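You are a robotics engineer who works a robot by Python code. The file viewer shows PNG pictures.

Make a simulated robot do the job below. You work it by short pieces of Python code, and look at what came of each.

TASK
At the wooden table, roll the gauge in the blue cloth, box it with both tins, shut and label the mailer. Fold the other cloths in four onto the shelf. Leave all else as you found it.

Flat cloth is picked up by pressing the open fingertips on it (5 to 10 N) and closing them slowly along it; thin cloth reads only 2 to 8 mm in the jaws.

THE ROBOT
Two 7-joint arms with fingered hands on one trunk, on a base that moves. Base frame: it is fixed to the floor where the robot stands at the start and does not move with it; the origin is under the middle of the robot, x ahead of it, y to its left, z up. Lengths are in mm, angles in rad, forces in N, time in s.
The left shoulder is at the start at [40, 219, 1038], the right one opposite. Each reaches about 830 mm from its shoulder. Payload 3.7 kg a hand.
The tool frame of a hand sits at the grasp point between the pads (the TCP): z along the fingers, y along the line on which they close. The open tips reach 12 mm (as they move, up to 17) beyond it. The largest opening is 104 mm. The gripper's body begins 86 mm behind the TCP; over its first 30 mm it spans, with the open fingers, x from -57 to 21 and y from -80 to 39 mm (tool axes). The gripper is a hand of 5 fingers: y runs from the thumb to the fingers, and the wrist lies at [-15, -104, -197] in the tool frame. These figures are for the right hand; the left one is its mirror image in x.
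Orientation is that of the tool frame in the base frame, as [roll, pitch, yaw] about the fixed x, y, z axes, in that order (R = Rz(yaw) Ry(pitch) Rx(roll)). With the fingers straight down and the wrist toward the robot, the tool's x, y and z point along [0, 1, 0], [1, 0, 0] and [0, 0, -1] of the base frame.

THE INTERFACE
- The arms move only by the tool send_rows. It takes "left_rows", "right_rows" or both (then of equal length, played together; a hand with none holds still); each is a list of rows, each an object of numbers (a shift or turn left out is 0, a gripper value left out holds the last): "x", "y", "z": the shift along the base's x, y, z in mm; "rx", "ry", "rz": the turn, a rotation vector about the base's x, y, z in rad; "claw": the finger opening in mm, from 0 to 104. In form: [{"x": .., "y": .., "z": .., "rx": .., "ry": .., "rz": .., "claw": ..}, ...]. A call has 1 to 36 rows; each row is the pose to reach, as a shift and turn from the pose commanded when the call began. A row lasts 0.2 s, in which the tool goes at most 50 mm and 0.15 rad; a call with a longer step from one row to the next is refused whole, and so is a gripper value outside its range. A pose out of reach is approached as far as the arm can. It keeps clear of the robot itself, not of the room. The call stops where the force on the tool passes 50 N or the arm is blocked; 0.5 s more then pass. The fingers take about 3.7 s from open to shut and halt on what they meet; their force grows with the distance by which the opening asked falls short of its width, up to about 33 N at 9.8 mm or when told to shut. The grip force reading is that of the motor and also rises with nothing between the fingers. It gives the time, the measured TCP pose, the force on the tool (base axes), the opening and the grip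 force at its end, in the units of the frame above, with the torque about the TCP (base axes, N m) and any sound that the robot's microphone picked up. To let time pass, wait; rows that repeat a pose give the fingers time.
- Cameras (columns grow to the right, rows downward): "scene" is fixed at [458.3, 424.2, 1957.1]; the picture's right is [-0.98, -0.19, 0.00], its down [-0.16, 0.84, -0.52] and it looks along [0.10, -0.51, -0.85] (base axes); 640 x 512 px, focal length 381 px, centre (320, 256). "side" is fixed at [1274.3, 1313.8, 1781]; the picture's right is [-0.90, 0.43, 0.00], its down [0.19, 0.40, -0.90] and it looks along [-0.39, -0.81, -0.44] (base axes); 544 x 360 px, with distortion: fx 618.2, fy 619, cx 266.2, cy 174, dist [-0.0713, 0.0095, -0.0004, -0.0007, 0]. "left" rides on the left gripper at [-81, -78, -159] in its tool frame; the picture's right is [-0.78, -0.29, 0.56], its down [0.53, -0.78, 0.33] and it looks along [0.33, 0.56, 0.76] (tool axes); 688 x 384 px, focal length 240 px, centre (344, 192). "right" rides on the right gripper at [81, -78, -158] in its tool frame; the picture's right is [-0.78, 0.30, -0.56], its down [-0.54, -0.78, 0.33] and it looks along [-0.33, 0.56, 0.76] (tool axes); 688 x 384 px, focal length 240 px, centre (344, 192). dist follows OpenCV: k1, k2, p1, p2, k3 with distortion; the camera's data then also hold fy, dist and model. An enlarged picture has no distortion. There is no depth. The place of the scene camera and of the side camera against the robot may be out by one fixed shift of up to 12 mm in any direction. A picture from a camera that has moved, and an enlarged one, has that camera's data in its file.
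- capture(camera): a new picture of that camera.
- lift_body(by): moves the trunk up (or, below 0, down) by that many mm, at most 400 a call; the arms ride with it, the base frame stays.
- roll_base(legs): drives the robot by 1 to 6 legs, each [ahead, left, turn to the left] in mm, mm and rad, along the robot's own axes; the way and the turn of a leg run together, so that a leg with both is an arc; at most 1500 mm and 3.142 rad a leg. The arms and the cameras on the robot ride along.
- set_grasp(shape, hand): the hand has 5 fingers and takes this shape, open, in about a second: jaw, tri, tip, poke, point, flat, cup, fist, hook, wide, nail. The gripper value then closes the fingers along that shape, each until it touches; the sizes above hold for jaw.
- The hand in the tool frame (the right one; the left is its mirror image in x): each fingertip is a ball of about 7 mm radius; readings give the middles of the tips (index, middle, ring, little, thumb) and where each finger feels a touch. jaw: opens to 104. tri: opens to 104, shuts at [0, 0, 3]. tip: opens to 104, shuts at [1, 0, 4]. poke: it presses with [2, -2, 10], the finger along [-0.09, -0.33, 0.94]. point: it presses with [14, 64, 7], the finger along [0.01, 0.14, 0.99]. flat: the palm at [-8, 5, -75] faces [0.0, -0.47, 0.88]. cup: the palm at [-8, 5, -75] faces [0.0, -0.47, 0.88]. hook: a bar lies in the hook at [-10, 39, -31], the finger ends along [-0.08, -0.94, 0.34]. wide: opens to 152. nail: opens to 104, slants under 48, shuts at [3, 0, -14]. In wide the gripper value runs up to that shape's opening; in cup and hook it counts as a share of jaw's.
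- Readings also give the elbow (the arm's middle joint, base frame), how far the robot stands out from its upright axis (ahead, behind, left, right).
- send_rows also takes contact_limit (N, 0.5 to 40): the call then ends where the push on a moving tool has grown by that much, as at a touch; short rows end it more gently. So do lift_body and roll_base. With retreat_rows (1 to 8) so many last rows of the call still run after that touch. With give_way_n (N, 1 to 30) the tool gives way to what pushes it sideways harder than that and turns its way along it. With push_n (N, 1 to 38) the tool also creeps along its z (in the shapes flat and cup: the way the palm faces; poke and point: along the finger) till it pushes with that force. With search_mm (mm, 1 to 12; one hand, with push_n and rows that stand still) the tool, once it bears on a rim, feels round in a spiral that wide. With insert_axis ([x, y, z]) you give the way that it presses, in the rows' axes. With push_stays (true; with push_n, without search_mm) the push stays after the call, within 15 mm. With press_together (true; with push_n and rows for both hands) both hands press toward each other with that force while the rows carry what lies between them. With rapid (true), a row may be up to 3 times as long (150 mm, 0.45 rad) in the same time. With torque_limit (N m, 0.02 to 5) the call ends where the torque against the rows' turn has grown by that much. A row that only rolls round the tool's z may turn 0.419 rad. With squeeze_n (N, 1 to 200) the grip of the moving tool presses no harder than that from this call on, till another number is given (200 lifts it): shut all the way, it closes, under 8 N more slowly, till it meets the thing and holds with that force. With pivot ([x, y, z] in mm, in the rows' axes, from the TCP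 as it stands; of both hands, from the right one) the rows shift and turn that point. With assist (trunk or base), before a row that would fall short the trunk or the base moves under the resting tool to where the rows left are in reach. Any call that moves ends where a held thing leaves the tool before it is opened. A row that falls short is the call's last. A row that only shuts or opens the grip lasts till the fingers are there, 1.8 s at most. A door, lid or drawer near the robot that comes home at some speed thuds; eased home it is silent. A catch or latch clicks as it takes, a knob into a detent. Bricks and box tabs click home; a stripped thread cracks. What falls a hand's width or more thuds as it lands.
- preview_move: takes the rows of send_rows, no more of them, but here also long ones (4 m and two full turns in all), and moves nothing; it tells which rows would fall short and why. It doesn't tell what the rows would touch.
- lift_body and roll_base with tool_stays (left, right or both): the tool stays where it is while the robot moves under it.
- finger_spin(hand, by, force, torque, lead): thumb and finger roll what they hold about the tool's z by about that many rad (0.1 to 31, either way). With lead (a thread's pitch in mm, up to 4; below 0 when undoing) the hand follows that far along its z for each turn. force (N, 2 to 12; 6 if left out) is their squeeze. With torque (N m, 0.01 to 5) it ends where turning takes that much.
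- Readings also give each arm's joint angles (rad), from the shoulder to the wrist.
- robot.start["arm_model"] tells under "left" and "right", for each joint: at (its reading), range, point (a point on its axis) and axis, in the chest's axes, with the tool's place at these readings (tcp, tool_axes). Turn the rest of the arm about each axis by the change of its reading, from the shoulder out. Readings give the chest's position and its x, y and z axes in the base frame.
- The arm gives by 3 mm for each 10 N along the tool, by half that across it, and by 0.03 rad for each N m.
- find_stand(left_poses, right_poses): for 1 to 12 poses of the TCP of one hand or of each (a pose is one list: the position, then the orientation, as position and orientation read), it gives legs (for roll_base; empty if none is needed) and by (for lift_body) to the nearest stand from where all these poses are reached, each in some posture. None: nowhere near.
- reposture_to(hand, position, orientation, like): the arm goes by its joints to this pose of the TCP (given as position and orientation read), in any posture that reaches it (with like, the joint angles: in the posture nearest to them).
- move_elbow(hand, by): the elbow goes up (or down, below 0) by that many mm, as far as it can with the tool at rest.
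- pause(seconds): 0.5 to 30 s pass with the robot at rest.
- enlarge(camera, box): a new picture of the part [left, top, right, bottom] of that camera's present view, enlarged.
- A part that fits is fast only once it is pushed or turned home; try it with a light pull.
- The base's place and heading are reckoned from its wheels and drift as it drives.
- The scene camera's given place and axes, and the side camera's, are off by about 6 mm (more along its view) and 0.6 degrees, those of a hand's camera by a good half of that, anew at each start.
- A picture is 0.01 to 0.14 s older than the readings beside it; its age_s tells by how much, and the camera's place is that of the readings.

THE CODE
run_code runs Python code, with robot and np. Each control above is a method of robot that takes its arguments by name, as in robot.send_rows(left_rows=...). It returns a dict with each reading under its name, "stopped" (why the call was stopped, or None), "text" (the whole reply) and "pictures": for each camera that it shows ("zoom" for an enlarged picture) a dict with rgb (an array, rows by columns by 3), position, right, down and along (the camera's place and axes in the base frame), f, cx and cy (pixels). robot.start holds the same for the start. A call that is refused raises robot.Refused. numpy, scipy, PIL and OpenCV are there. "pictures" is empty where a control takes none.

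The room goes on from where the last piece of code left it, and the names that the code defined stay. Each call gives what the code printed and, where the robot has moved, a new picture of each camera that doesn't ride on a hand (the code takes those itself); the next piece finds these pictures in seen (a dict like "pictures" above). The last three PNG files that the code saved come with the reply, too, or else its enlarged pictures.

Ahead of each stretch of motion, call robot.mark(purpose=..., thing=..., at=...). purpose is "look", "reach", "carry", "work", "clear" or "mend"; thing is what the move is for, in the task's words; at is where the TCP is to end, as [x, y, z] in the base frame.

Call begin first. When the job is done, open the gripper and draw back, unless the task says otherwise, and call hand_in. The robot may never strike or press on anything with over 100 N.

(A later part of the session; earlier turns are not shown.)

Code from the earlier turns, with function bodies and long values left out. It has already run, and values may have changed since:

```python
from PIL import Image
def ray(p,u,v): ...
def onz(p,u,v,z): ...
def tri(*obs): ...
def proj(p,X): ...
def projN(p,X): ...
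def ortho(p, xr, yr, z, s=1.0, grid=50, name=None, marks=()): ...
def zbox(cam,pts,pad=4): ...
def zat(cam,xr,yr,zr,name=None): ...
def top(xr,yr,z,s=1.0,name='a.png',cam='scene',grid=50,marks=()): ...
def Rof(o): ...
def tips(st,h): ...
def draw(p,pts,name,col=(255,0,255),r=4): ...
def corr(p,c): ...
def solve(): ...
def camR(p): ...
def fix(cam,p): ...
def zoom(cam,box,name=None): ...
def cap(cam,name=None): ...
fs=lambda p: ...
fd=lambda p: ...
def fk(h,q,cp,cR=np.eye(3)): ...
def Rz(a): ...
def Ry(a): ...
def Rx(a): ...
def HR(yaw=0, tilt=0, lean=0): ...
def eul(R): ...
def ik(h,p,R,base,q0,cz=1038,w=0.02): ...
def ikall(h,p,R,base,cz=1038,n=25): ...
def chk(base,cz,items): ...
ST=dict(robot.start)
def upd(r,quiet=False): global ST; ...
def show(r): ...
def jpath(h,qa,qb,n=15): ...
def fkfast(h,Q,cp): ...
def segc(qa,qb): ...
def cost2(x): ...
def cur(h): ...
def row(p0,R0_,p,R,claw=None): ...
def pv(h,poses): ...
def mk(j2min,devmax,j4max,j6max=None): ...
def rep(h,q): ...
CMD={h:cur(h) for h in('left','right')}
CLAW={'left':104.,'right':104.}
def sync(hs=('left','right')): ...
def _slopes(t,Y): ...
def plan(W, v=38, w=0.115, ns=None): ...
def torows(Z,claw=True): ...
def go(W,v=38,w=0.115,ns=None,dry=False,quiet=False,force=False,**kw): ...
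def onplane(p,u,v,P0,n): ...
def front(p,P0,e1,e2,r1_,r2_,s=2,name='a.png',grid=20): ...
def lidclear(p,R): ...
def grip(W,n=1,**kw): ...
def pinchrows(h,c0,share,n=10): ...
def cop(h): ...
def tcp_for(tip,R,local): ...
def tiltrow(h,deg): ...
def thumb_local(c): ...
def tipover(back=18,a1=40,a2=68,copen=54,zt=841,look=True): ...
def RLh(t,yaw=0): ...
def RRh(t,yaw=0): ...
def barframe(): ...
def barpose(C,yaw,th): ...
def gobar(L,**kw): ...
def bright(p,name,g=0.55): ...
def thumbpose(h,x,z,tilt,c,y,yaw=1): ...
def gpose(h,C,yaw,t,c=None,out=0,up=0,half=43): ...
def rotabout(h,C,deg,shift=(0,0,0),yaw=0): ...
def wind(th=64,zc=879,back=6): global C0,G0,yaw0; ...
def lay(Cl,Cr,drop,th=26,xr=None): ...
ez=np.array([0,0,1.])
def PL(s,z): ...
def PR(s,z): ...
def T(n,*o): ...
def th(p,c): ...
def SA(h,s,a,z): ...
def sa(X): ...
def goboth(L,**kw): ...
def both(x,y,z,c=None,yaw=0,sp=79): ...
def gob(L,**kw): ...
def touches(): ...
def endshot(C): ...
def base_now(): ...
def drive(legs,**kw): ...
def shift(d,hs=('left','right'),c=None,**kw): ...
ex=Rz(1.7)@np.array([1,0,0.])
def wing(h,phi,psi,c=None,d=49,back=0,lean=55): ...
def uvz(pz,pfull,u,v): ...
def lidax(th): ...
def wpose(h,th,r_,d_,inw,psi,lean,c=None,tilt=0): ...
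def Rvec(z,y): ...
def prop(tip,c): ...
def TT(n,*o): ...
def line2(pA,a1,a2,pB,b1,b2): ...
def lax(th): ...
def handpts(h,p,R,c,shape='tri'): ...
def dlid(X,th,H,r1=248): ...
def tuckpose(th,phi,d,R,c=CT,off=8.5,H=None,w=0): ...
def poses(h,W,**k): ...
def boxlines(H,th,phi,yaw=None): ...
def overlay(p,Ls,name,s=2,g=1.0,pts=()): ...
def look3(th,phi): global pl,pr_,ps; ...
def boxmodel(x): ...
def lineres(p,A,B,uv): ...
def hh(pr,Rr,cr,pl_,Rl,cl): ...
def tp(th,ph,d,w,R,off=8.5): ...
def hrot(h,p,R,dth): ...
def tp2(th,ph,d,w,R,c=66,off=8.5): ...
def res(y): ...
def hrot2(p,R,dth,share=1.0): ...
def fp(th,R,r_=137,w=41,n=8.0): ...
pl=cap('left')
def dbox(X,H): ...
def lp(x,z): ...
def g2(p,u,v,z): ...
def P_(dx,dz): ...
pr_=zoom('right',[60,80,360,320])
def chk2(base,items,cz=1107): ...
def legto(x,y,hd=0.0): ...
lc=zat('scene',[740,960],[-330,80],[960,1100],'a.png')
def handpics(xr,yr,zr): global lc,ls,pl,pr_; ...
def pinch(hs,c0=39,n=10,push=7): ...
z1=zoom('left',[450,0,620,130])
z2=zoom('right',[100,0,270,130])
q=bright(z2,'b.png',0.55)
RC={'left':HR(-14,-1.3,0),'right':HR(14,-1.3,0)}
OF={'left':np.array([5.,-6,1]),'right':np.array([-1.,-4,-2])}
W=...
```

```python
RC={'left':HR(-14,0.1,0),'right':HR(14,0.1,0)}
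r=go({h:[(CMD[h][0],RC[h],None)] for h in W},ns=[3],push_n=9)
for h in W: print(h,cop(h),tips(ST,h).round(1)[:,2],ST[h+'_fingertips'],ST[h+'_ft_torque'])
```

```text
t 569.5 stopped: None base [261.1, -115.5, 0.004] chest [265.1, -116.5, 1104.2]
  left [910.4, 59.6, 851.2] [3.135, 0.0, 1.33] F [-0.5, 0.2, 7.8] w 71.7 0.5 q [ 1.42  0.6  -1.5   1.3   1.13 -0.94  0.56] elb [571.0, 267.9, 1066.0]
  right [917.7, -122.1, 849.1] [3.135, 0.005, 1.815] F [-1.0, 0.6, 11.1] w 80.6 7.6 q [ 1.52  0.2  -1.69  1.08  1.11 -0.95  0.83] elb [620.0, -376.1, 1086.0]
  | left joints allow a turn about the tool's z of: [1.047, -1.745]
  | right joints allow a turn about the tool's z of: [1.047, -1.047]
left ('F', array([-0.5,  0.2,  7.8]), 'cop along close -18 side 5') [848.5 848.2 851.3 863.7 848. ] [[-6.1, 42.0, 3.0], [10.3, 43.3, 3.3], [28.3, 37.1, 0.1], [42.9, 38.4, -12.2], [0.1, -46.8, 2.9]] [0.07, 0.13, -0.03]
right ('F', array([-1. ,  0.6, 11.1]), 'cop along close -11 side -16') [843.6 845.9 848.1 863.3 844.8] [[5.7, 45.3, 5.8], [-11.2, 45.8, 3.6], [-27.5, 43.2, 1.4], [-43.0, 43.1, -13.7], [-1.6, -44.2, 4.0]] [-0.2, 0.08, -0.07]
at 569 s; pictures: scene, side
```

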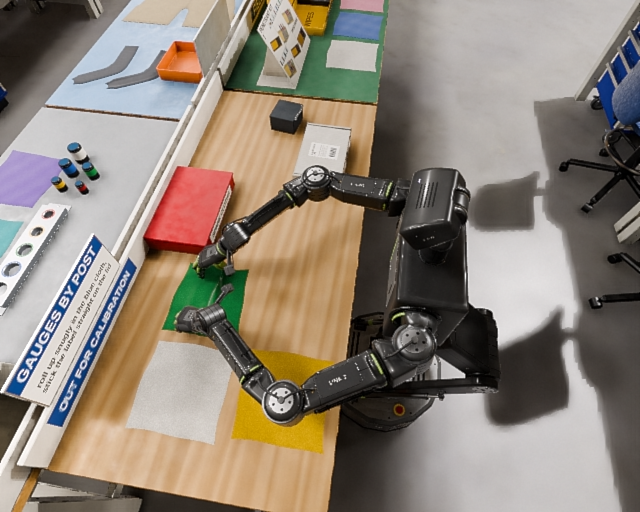

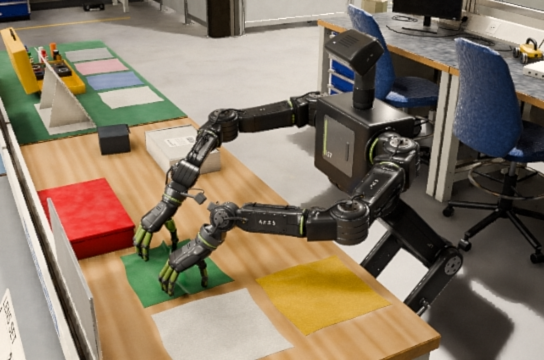

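```python
def pinch(hs,c0,n=18,push=8,dt=-1.5):
    sync(hs);A={}
    for h in hs:
        R=CMD[h][1];ax=R[:,0]
        cs=c0[h] if isinstance(c0,dict) else c0
        rows=[]
        for i in range(1,n+1):
            rv=ax*np.radians(dt)*i/n
            rows.append(dict(rx=float(rv[0]),ry=float(rv[1]),rz=float(rv[2]),claw=float(cs*(1-i/n))))
        A[h+'_rows']=rows+[rows[-1]]
    r=upd(robot.send_rows(**A,push_n=push));sync(hs)
    for h in hs: CLAW[h]=0
    return r
robot.mark(purpose='work',thing='green cloth',at=[float(x) for x in CMD['right'][0]])
r=pinch(['left','right'],{'left':72,'right':76})
for h in W: print(h,cop(h),ST[h+'_fingertips'])
z1=zoom('left',[420,0,640,160]);q=bright(z1,'a.png',0.55)
z2=zoom('right',[70,0,290,160]);q2=bright(z2,'b.png',0.55)
Image.fromarray(np.vstack([q['rgb'],q2['rgb']])).save('a.png')
ls=zat('side',[780,1050],[-160,110],[840,900]);overlay(ls,[],'b.png')
pg=top([740,1080],[-200,140],841,2.5,'c.png',grid=50)
```

```text
t 573.8 stopped: None base [261.1, -115.5, 0.004] chest [264.8, -116.1, 1104.3]
  left [911.0, 59.5, 851.1] [3.102, 0.002, 1.33] F [0.2, 1.5, 9.9] w 7.3 32.4 q [ 1.41  0.62 -1.5   1.32  1.09 -0.91  0.59] elb [568.2, 273.2, 1063.1]
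  right [917.6, -121.1, 848.0] [3.101, -0.003, 1.817] F [-0.9, 1.7, 10.2] w 9.0 33.0 q [ 1.51  0.22 -1.69  1.12  1.06 -0.92  0.88] elb [620.0, -382.0, 1084.1]
  | left joints allow a turn about the tool's z of: [1.222, -1.745]
  | right joints allow a turn about the tool's z of: [1.047, -1.047]
left ('F', array([0.2, 1.5, 9.9]), 'cop along close 18 side -7') [[-7.3, 13.7, 3.9], [11.4, 8.5, 2.0], [27.8, 8.9, 1.6], [43.7, 11.3, -11.9], [-2.4, 0.9, -0.8]]
right ('F', array([-0.9,  1.7, 10.2]), 'cop along close 21 side -13') [[3.1, 12.9, 4.3], [-11.6, 12.0, 3.0], [-27.6, 8.5, 1.1], [-43.2, 9.7, -12.6], [1.4, -1.1, -0.4]]
at 574 s; pictures: scene, side, a.png, b.png, c.png
```

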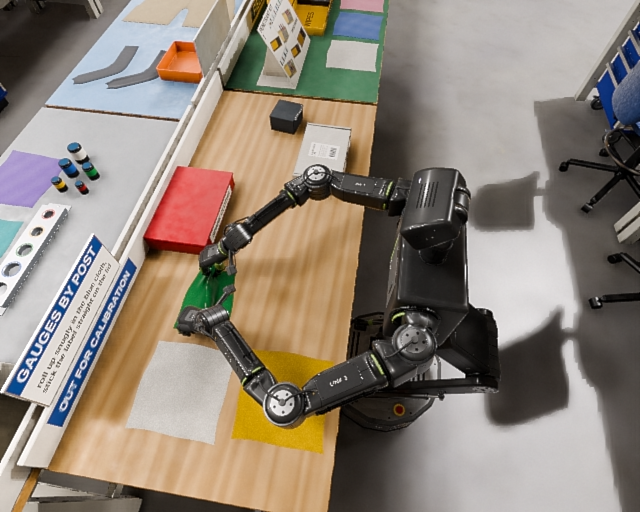

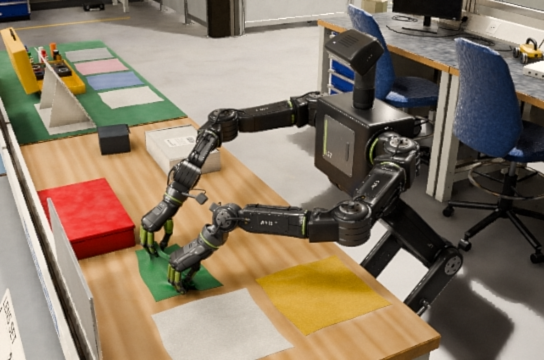

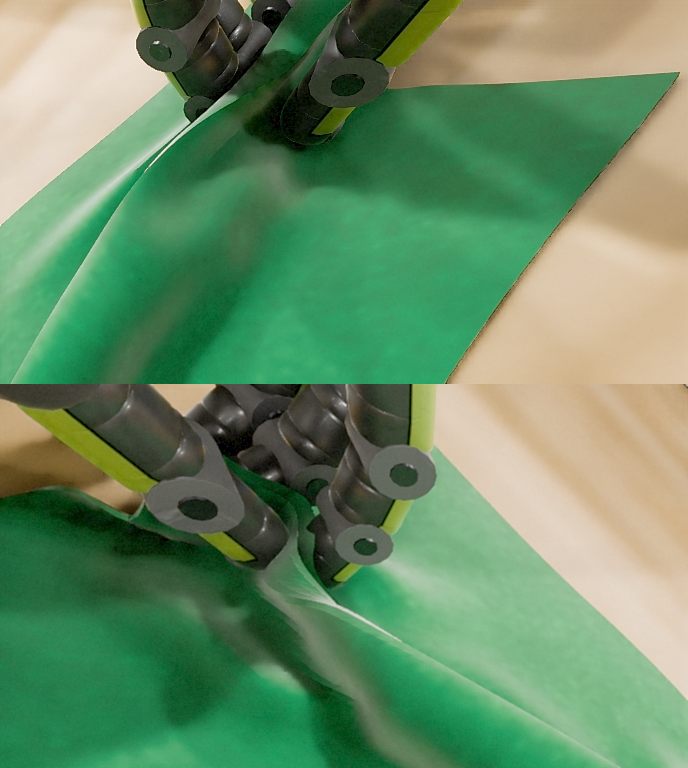

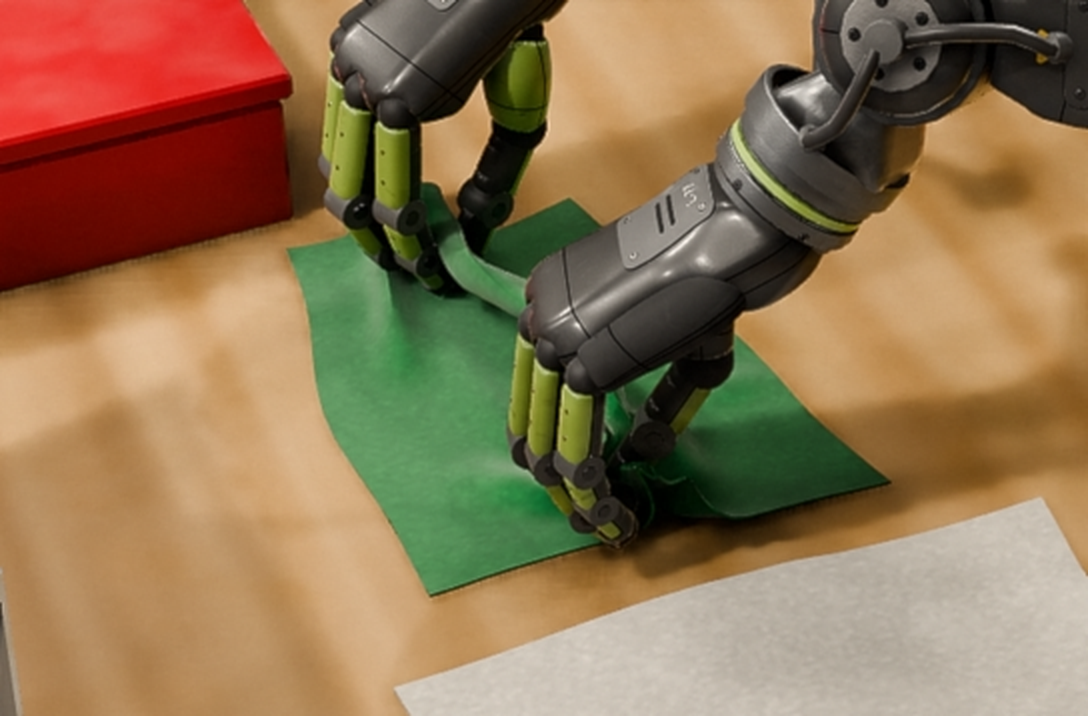

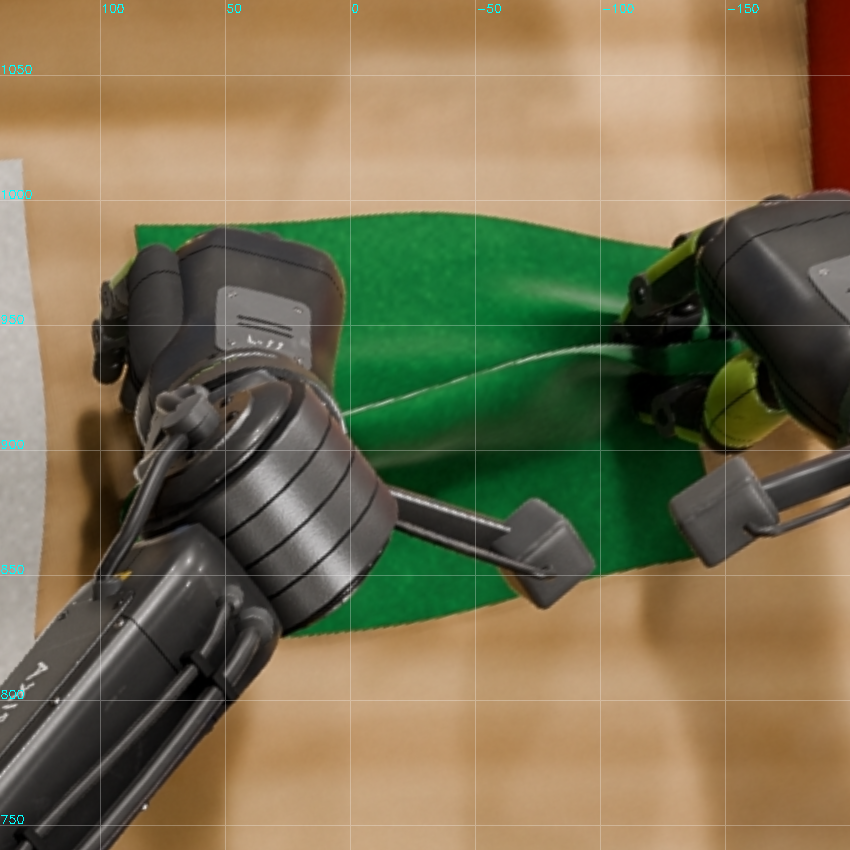

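```python
def two(x,yc,z,tilt,yaw,half=91.5,c=None):
    return {'left':(np.array([x,yc+half,z])+OF['left'],HR(-yaw,tilt,0),c),'right':(np.array([x,yc-half,z])+OF['right'],HR(yaw,tilt,0),c)}
def seq(*ws): return {h:[w[h] for w in ws] for h in ws[0]}
print(CMD['left'][0]-OF['left'],CMD['right'][0]-OF['right'])
Wp=seq(two(912,-26,890,-6,14),two(910,-30,940,-22,12,92),two(900,-40,975,-42,9,92.5))
robot.mark(purpose='work',thing='green cloth',at=[float(x) for x in Wp['right'][-1][0]])
r=go(Wp,v=12)
def clothpics(xr,yr,zr):
    global lc,ls,pl,pr_
    lc=zat('scene',xr,yr,zr);ls=zat('side',xr,yr,zr);overlay(lc,[],'a.png');overlay(ls,[],'b.png')
    pl=cap('left');pr_=cap('right');Image.fromarray(np.vstack([pl['rgb'],pr_['rgb']])).save('c.png')
clothpics([820,1020],[-180,110],[840,1000])
```

```text
[906.   65.5 850.1] [ 918.6 -117.1  850. ]
t 577.4 stopped: None base [261.1, -115.5, 0.004] chest [266.9, -115.9, 1104.6]
  left [903.6, 47.0, 969.1] [2.423, -0.001, 1.413] F [0.2, -0.7, -0.7] w 4.8 32.8 q [ 1.24  0.83 -1.32  1.85  0.12 -0.86  1.3 ] elb [518.0, 326.0, 1034.9]
  right [898.5, -138.0, 965.4] [2.424, 0.004, 1.719] F [0.2, 0.9, -0.8] w 3.6 33.0 q [ 1.51  0.47 -1.68  1.76  0.09 -1.14  1.61] elb [598.1, -459.9, 1084.0]
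  | left joints allow a turn about the tool's z of: [1.047, -2.269]
  | right joints allow a turn about the tool's z of: [2.269, -6.283]
at 578 s; pictures: scene, side, a.png, b.png, c.png
```

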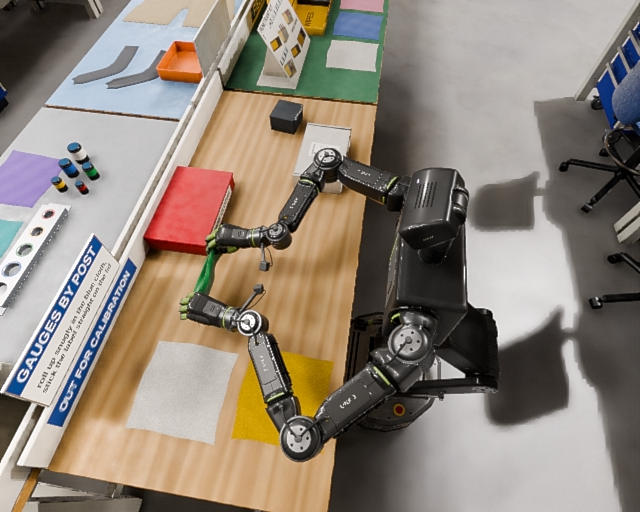

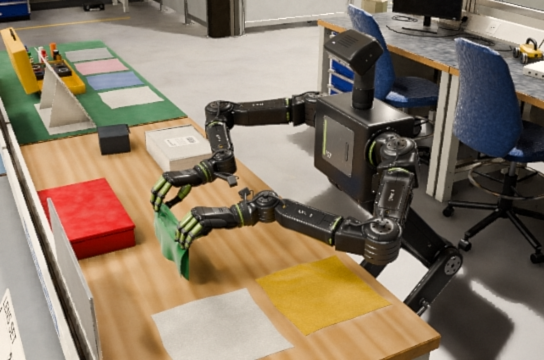

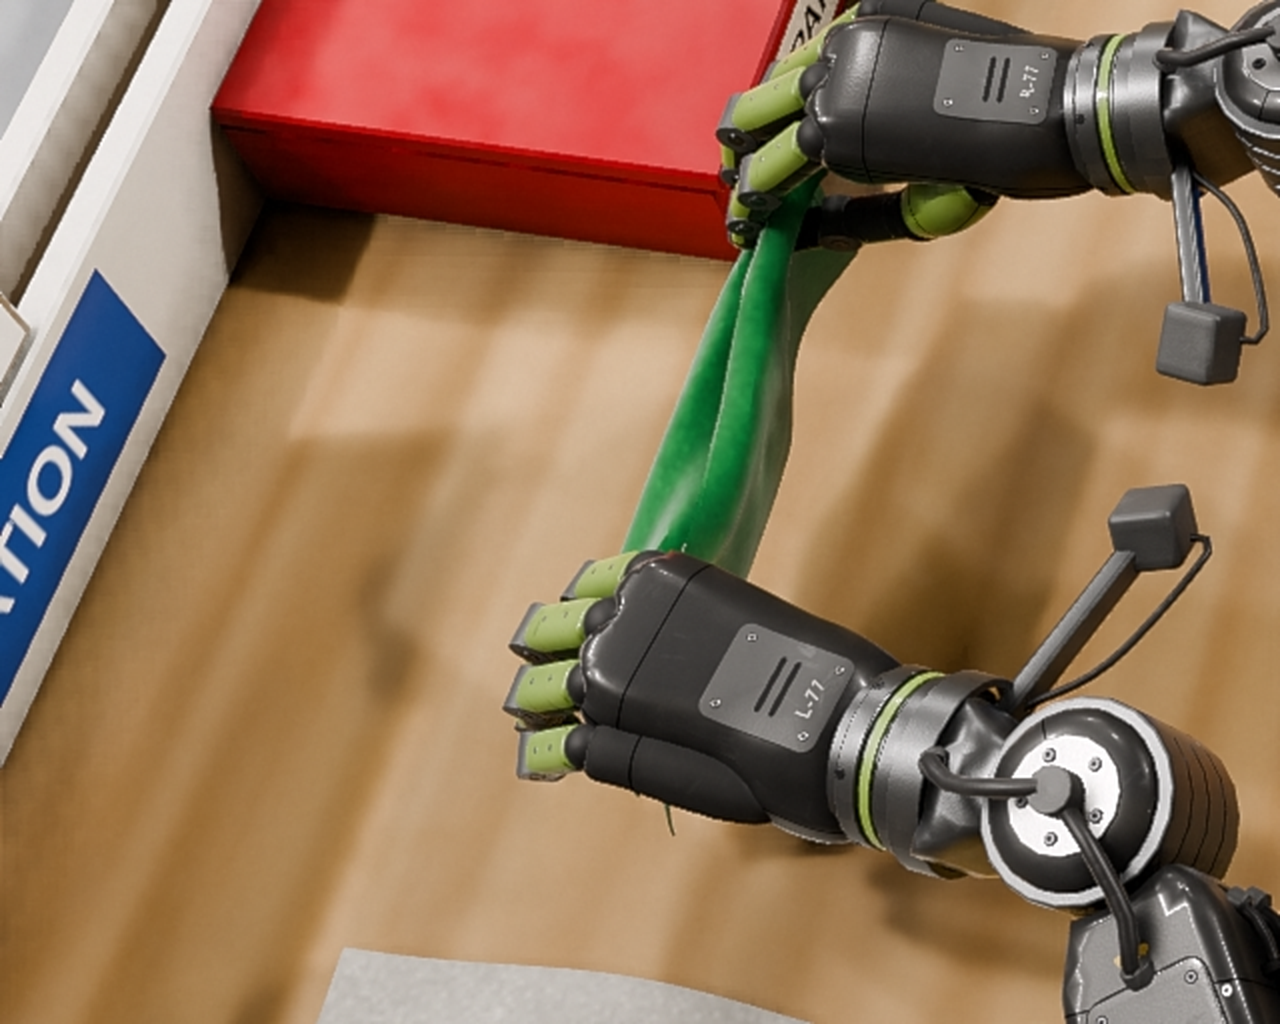

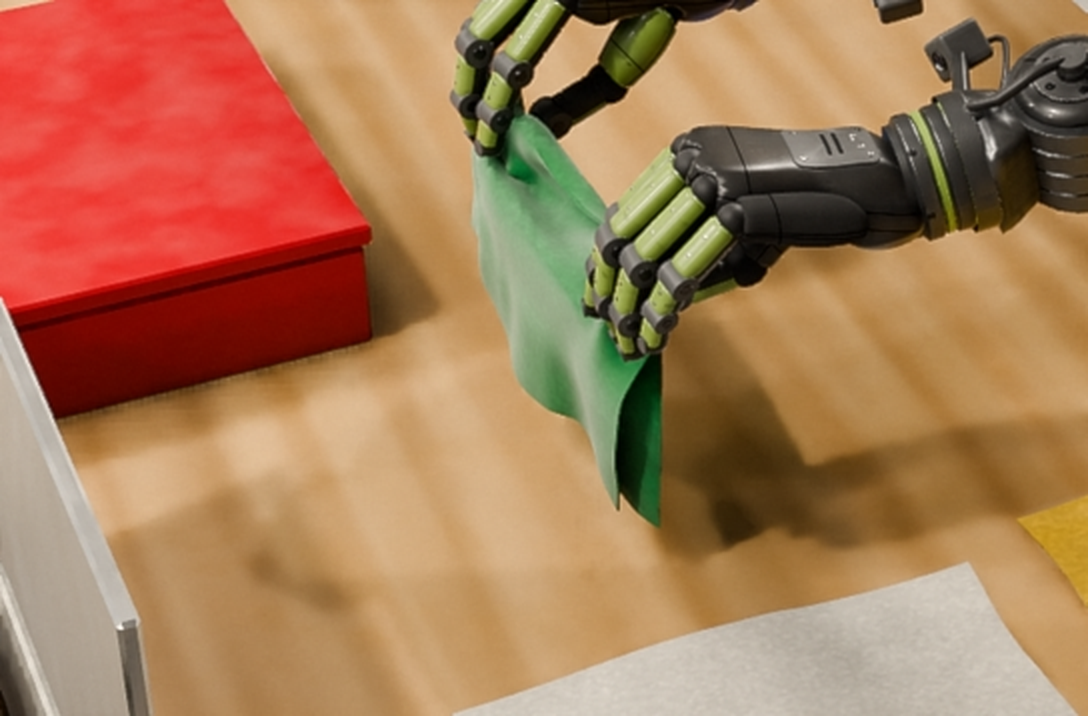

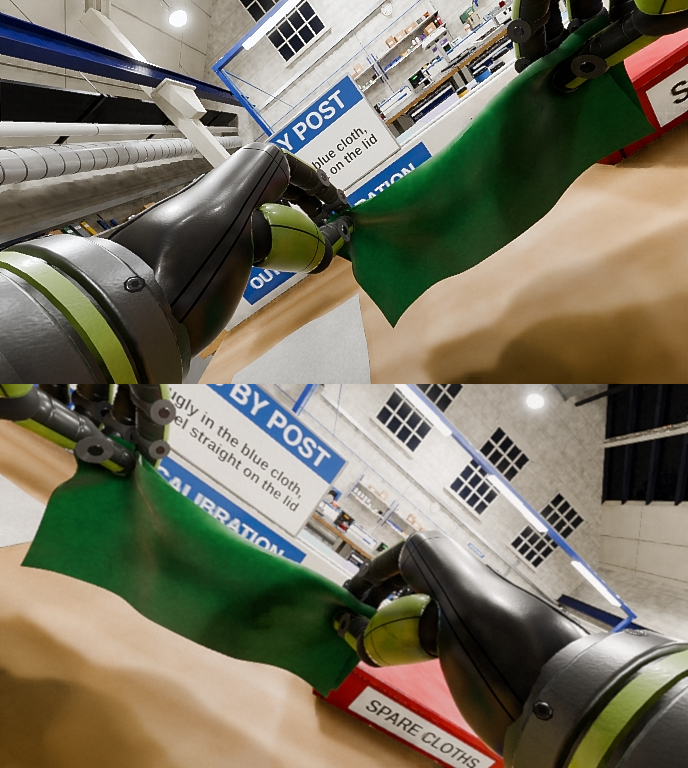

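```python
Wp=seq(two(885,-45,940,-45,8,92.5),two(852,-52,903,-47,8,92.5),two(810,-58,876,-48,8,92.5),two(785,-60,868,-48,8,92.5))
robot.mark(purpose='work',thing='green cloth',at=[float(x) for x in Wp['right'][-1][0]])
r=go(Wp,v=14)
clothpics([720,920],[-210,90],[840,900])
```

```text
t 582.2 stopped: None base [261.1, -115.5, 0.004] chest [265.9, -116.3, 1103.8]
  left [788.9, 26.9, 862.4] [2.313, -0.006, 1.433] F [0.3, -0.7, -0.5] w 4.5 32.7 q [ 0.78  0.88 -1.34  2.13 -0.56 -1.06  1.6 ] elb [455.9, 337.1, 955.0]
  right [783.2, -158.3, 858.9] [2.318, 0.002, 1.709] F [-0.2, 0.9, -0.4] w 2.8 32.7 q [ 1.21  0.56 -1.86  2.06 -0.44 -1.46  1.81] elb [565.9, -485.1, 1000.2]
  | left joints allow a turn about the tool's z of: [1.745, -2.094]
  | right joints allow a turn about the tool's z of: [1.745, -1.92]
at 582 s; pictures: scene, side, a.png, b.png, c.png
```

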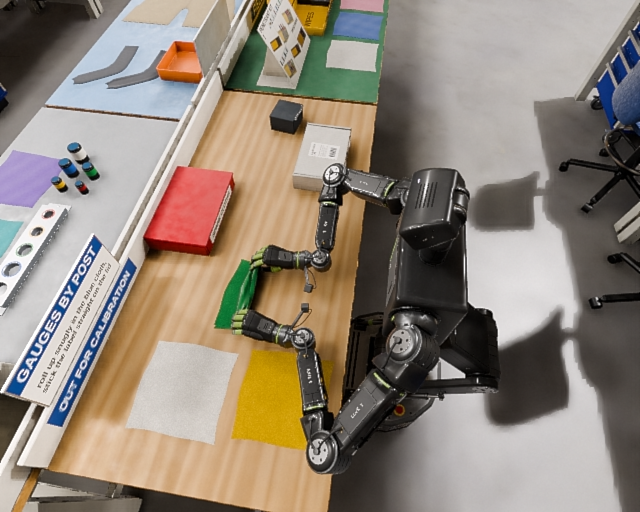

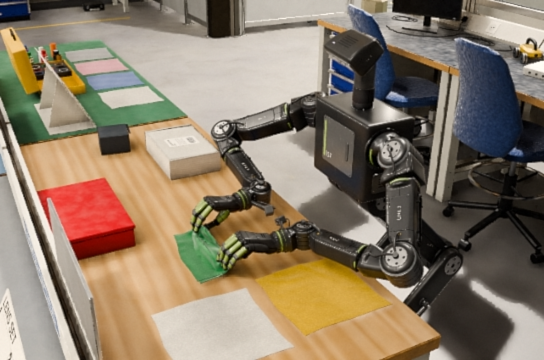

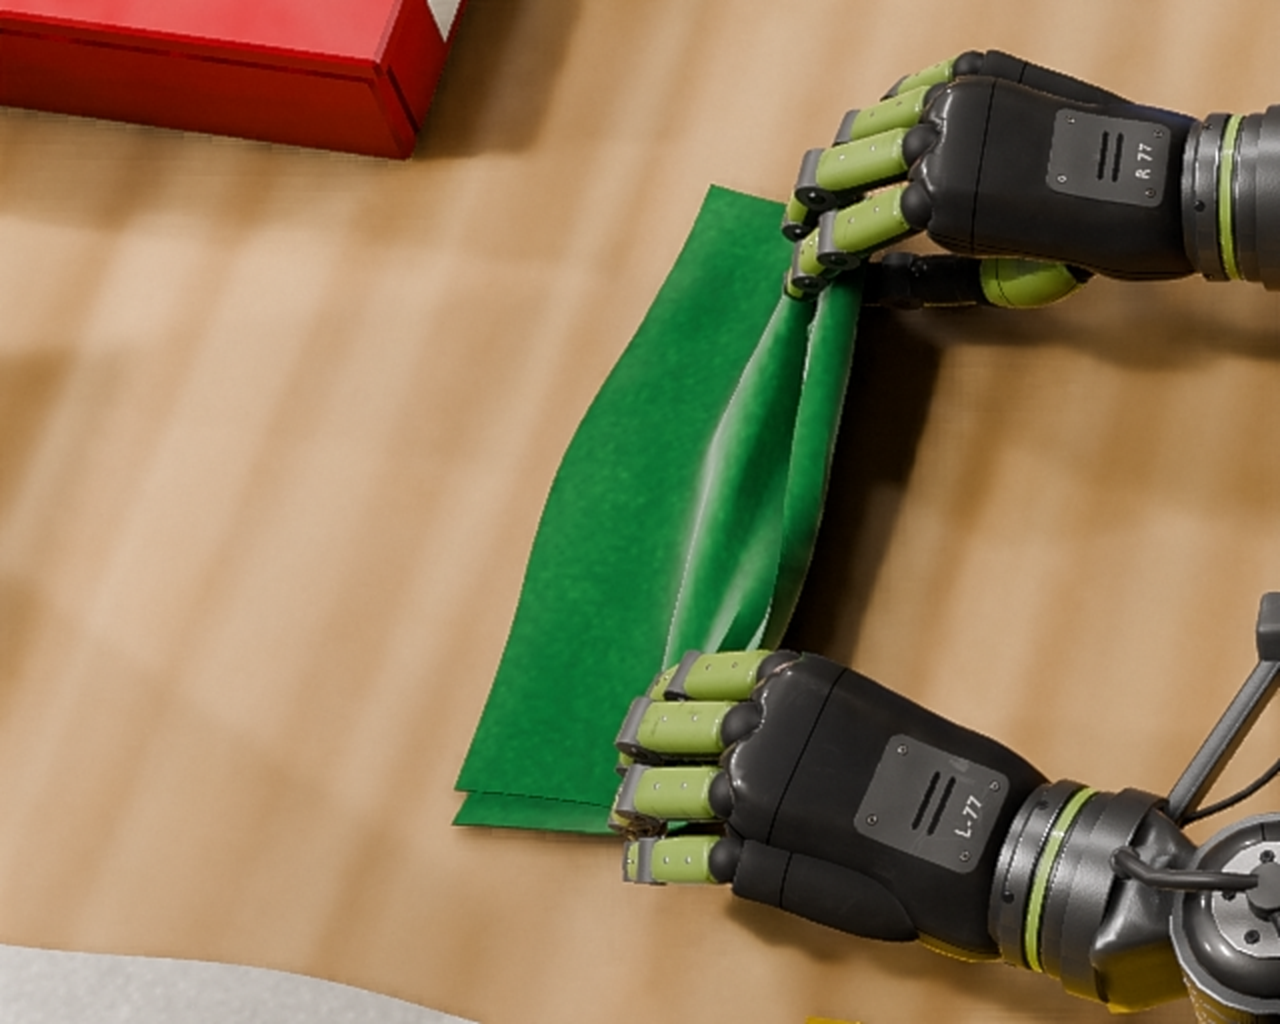

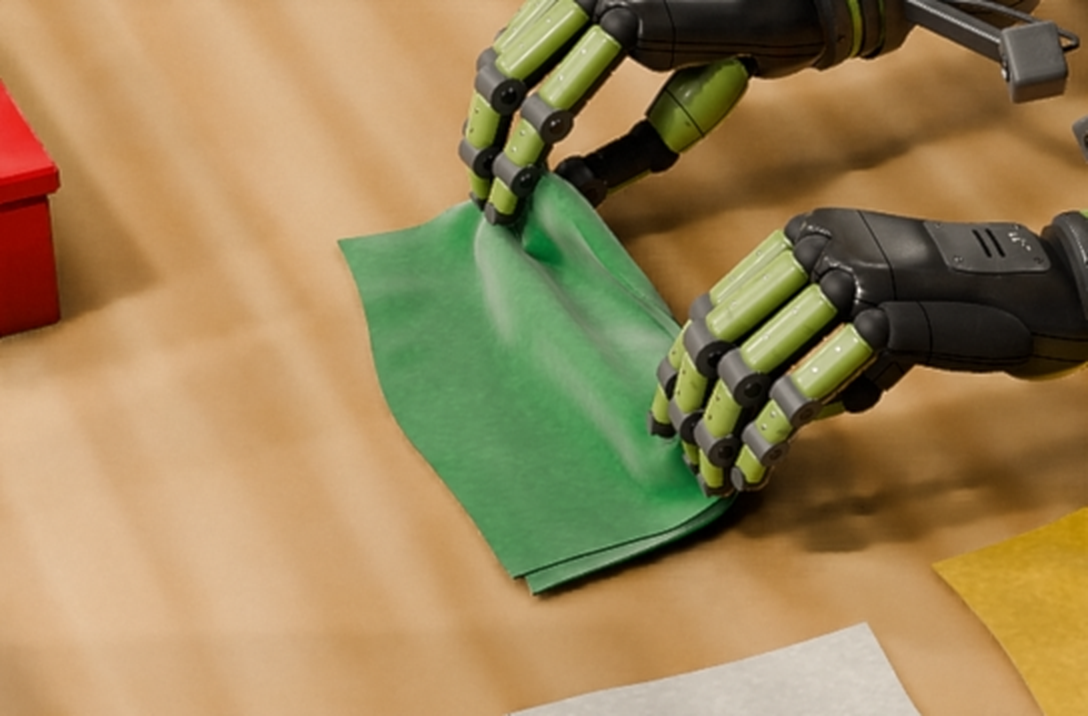

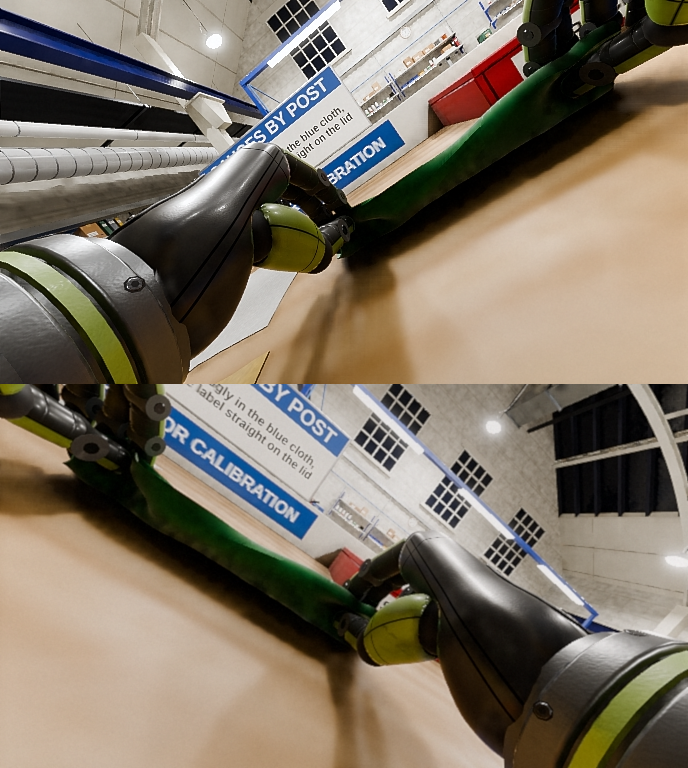

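```python
CLAW['left']=CLAW['right']=4
Wp=seq(two(783,-60,880,-48,8,92.5,34),two(765,-60,881,-48,8,125,40),two(750,-60,895,-42,8,160,48))
robot.mark(purpose='clear',thing='green cloth',at=[float(x) for x in Wp['right'][-1][0]])
r=go(Wp,ns=[5,2,2])
clothpics([700,920],[-230,100],[840,900])
pg=top([680,940],[-240,110],843,2.5,'c.png',grid=50)
```

```text
t 584.9 stopped: None base [261.1, -115.5, 0.004] chest [265.4, -116.3, 1104.4]
  left [753.8, 95.5, 888.5] [2.414, -0.003, 1.433] F [0.1, -0.4, -0.4] w 46.5 0.2 q [ 0.83  1.19 -1.31  2.31 -0.35 -0.96  1.6 ] elb [404.9, 390.0, 1016.0]
  right [748.0, -225.2, 885.9] [2.417, 0.006, 1.708] F [-0.2, 0.8, -0.2] w 47.3 0.1 q [ 1.29  0.82 -1.84  2.31 -0.31 -1.41  1.74] elb [527.0, -552.9, 1035.3]
  | left joints allow a turn about the tool's z of: [1.047, -1.92]
  | right joints allow a turn about the tool's z of: [1.571, -1.571]
at 585 s; pictures: scene, side, a.png, b.png, c.png
```

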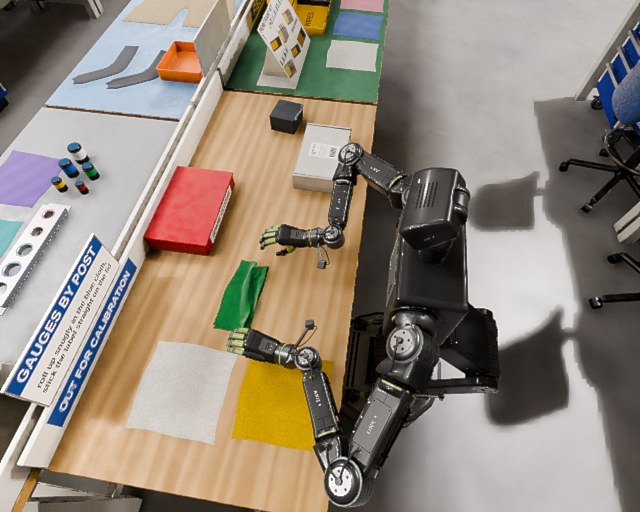

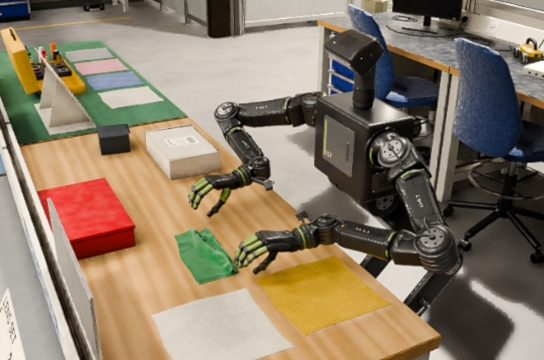

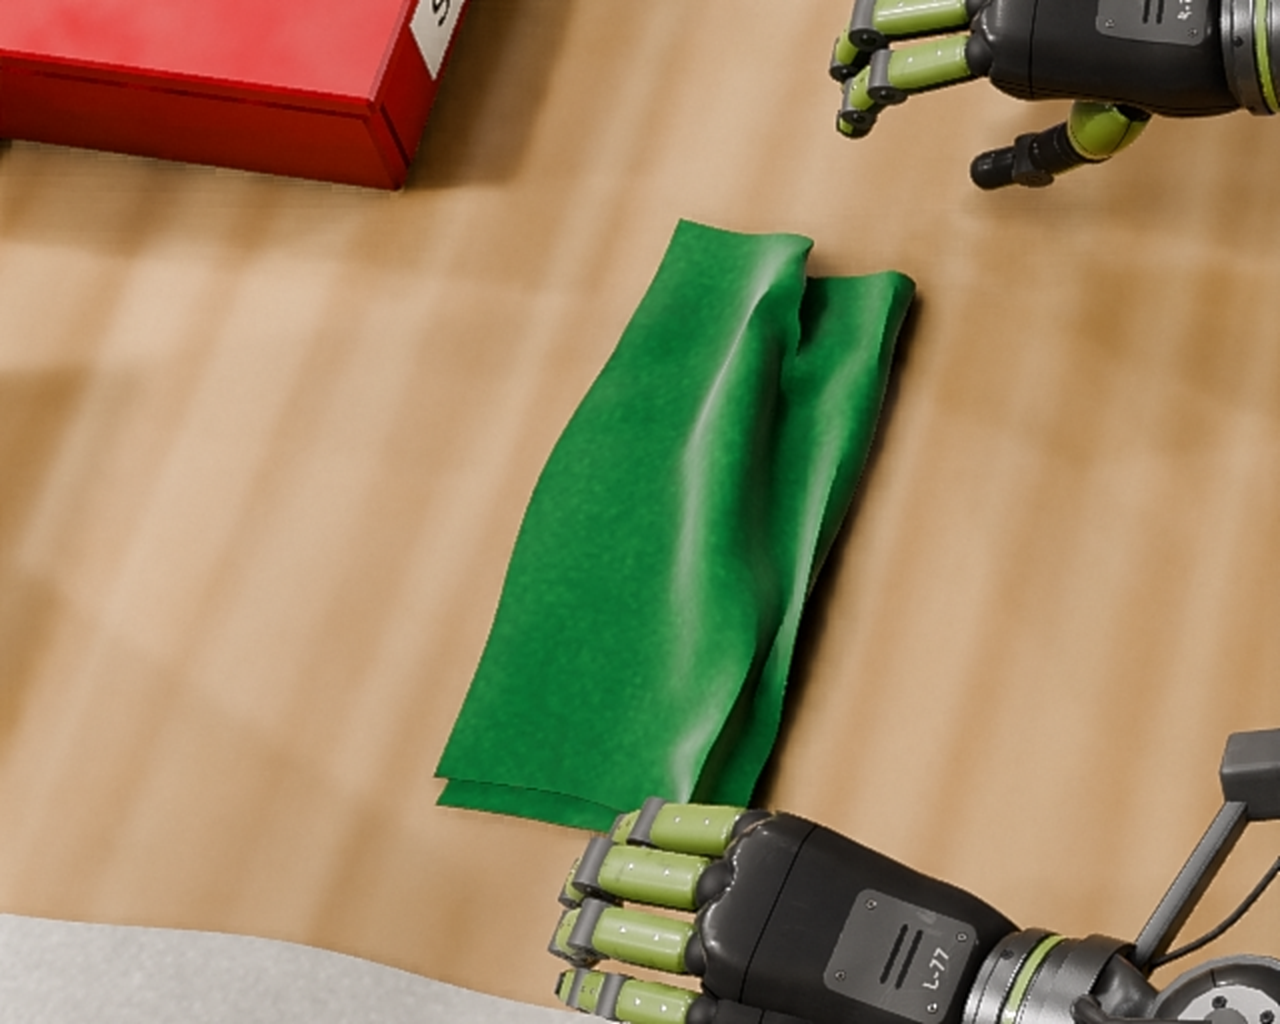

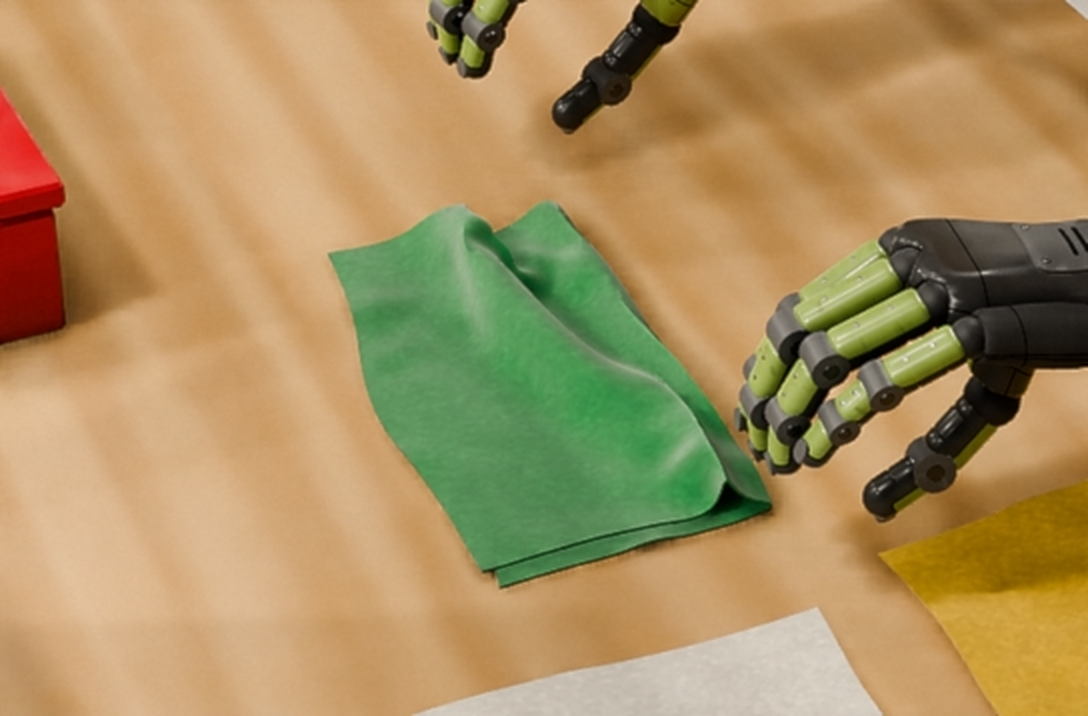

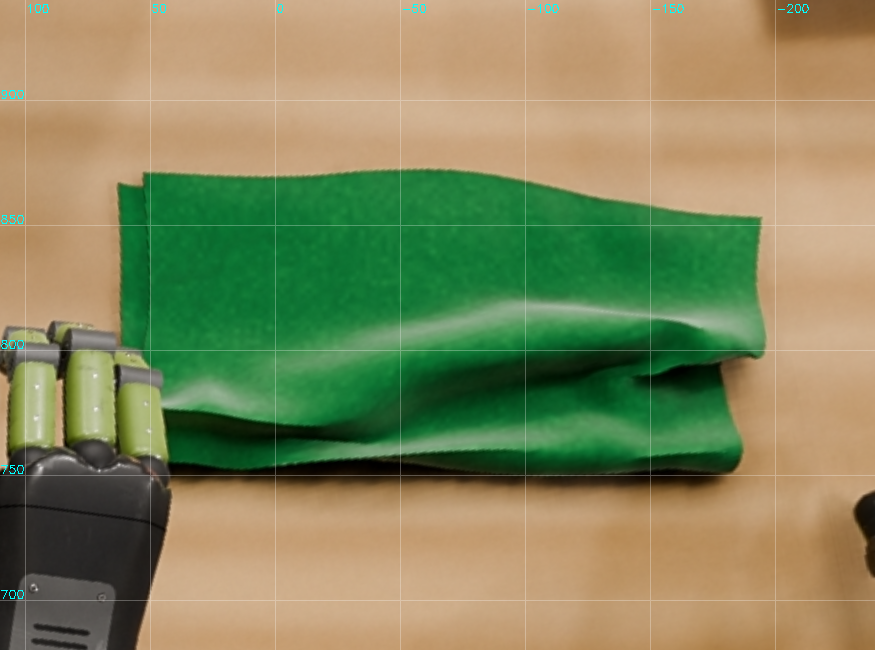

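```python
RS0=HR(0,0.2,0)
pS=np.array([809.5,-135,863.])+OF['right']
WR=[(np.array([775,-195,925.]),HR(4,-20,0),50),(pS+ez*22,RS0,50),(pS-ez*3,RS0,50)]
WL=[(np.array([755,120,935.]),HR(-10,-26,0),56),(np.array([760,150,985.]),HR(-13,-6,0),68),(np.array([762,155,995.]),HR(-14,0,0),74)]
robot.mark(purpose='reach',thing='green cloth',at=[float(x) for x in pS])
r=go({'right':WR,'left':WL},ns=[3,4,3],quiet=True)
r=go({'right':[(CMD['right'][0],RS0,None)]},ns=[6],push_n=5)
print(cop('right'),tips(ST,'right').round())
pr_=cap('right');overlay(pr_,[],'a.png',g=0.7)
ls=zat('side',[700,920],[-230,100],[840,900]);overlay(ls,[],'b.png')
```

```text
t 589.5 stopped: None base [261.1, -115.5, 0.004] chest [265.8, -115.3, 1104.2]
  left [760.8, 156.2, 987.6] [-3.136, -0.004, 1.328] F [-0.1, 0.0, -0.4] w 74.8 0.0 q [ 1.52  1.13 -1.23  1.93  1.32 -1.31  0.56] elb [454.1, 381.9, 1103.1]
  right [808.2, -139.8, 849.7] [-3.137, 0.009, 1.571] F [-1.4, 0.7, 6.1] w 48.4 0.0 q [ 1.47  0.37 -1.62  1.66  0.84 -1.35  1.4 ] elb [607.0, -431.1, 1073.8]
  | left_mean force: [-0.13, -0.05, -0.41]
  | right_mean force: [-0.94, 0.68, 4.37]
  | right joints allow a turn about the tool's z of: [1.92, -2.269]
('F', array([-1.4,  0.7,  6.1]), 'cop along close 50 side -21') [[ 839. -134.  846.]
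 [ 841. -152.  846.]
 [ 841. -168.  850.]
 [ 843. -182.  861.]
 [ 775. -140.  847.]]
at 590 s; pictures: scene, side, a.png, b.png
```

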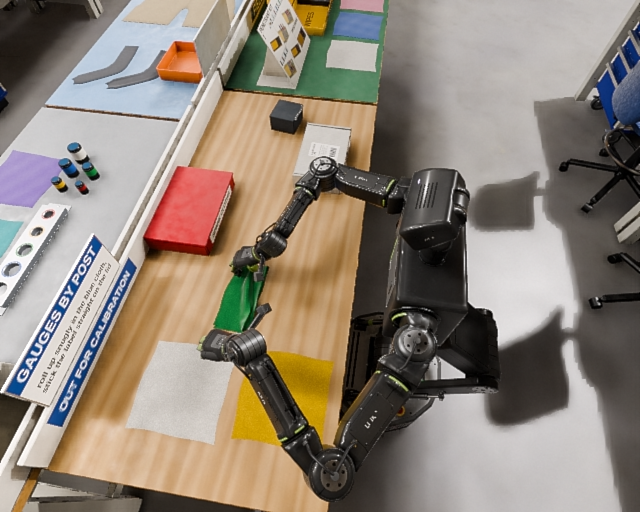

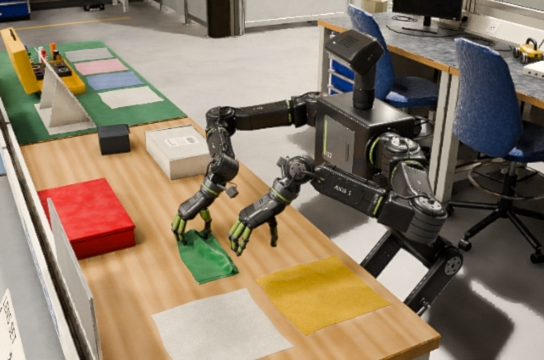

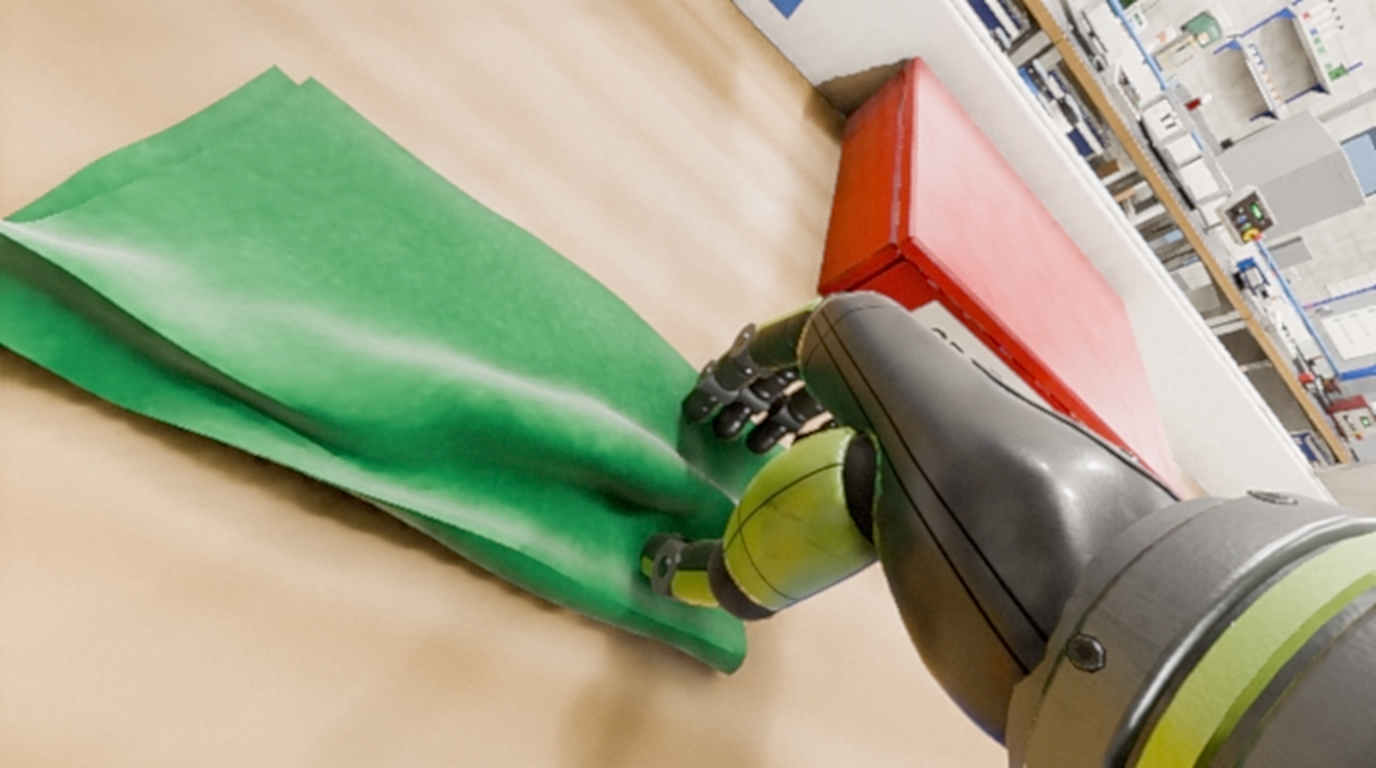

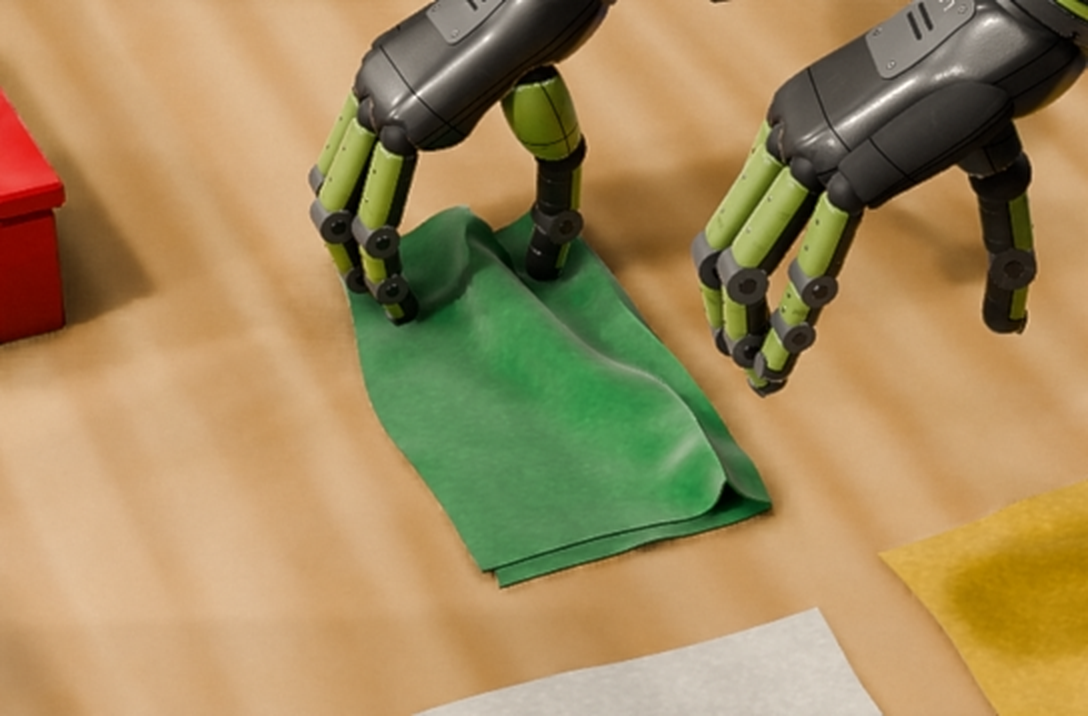

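```python
sync()
robot.mark(purpose='work',thing='green cloth',at=[float(x) for x in CMD['right'][0]-ex*17])
rows=[dict(ry=-0.012),dict(ry=-0.02)]+[dict(x=-17.5*i/8,ry=-0.02,claw=50+35*i/8) for i in range(1,9)]
r=upd(robot.send_rows(right_rows=rows,push_n=5));CLAW['right']=85;sync()
print(cop('right'),tips(ST,'right').round())
pr_=cap('right');overlay(pr_,[],'a.png',g=0.7)
ls=zat('side',[700,920],[-230,100],[840,900]);overlay(ls,[],'b.png')
pg=top([680,940],[-240,110],843,2.5,'c.png',grid=50)
```

```text
t 592.0 stopped: None base [261.1, -115.5, 0.004] chest [266.3, -115.4, 1104.1]
  left [761.0, 156.1, 987.6] [-3.136, -0.004, 1.328] F [-0.1, 0.0, -0.4] w 74.8 0.0 q [ 1.52  1.13 -1.23  1.93  1.32 -1.31  0.56] elb [454.1, 381.9, 1103.1]
  right [791.1, -139.5, 848.2] [3.134, 0.007, 1.571] F [0.1, 0.4, 3.1] w 90.4 15.6 q [ 1.46  0.39 -1.63  1.74  0.8  -1.39  1.45] elb [605.9, -436.1, 1071.9]
  | right joints allow a turn about the tool's z of: [2.094, -2.618]
('F', array([0.1, 0.4, 3.1]), 'cop along close 87 side -37') [[ 841. -134.  845.]
 [ 848. -151.  845.]
 [ 840. -168.  849.]
 [ 840. -183.  864.]
 [ 740. -139.  845.]]
at 593 s; pictures: scene, side, a.png, b.png, c.png
```

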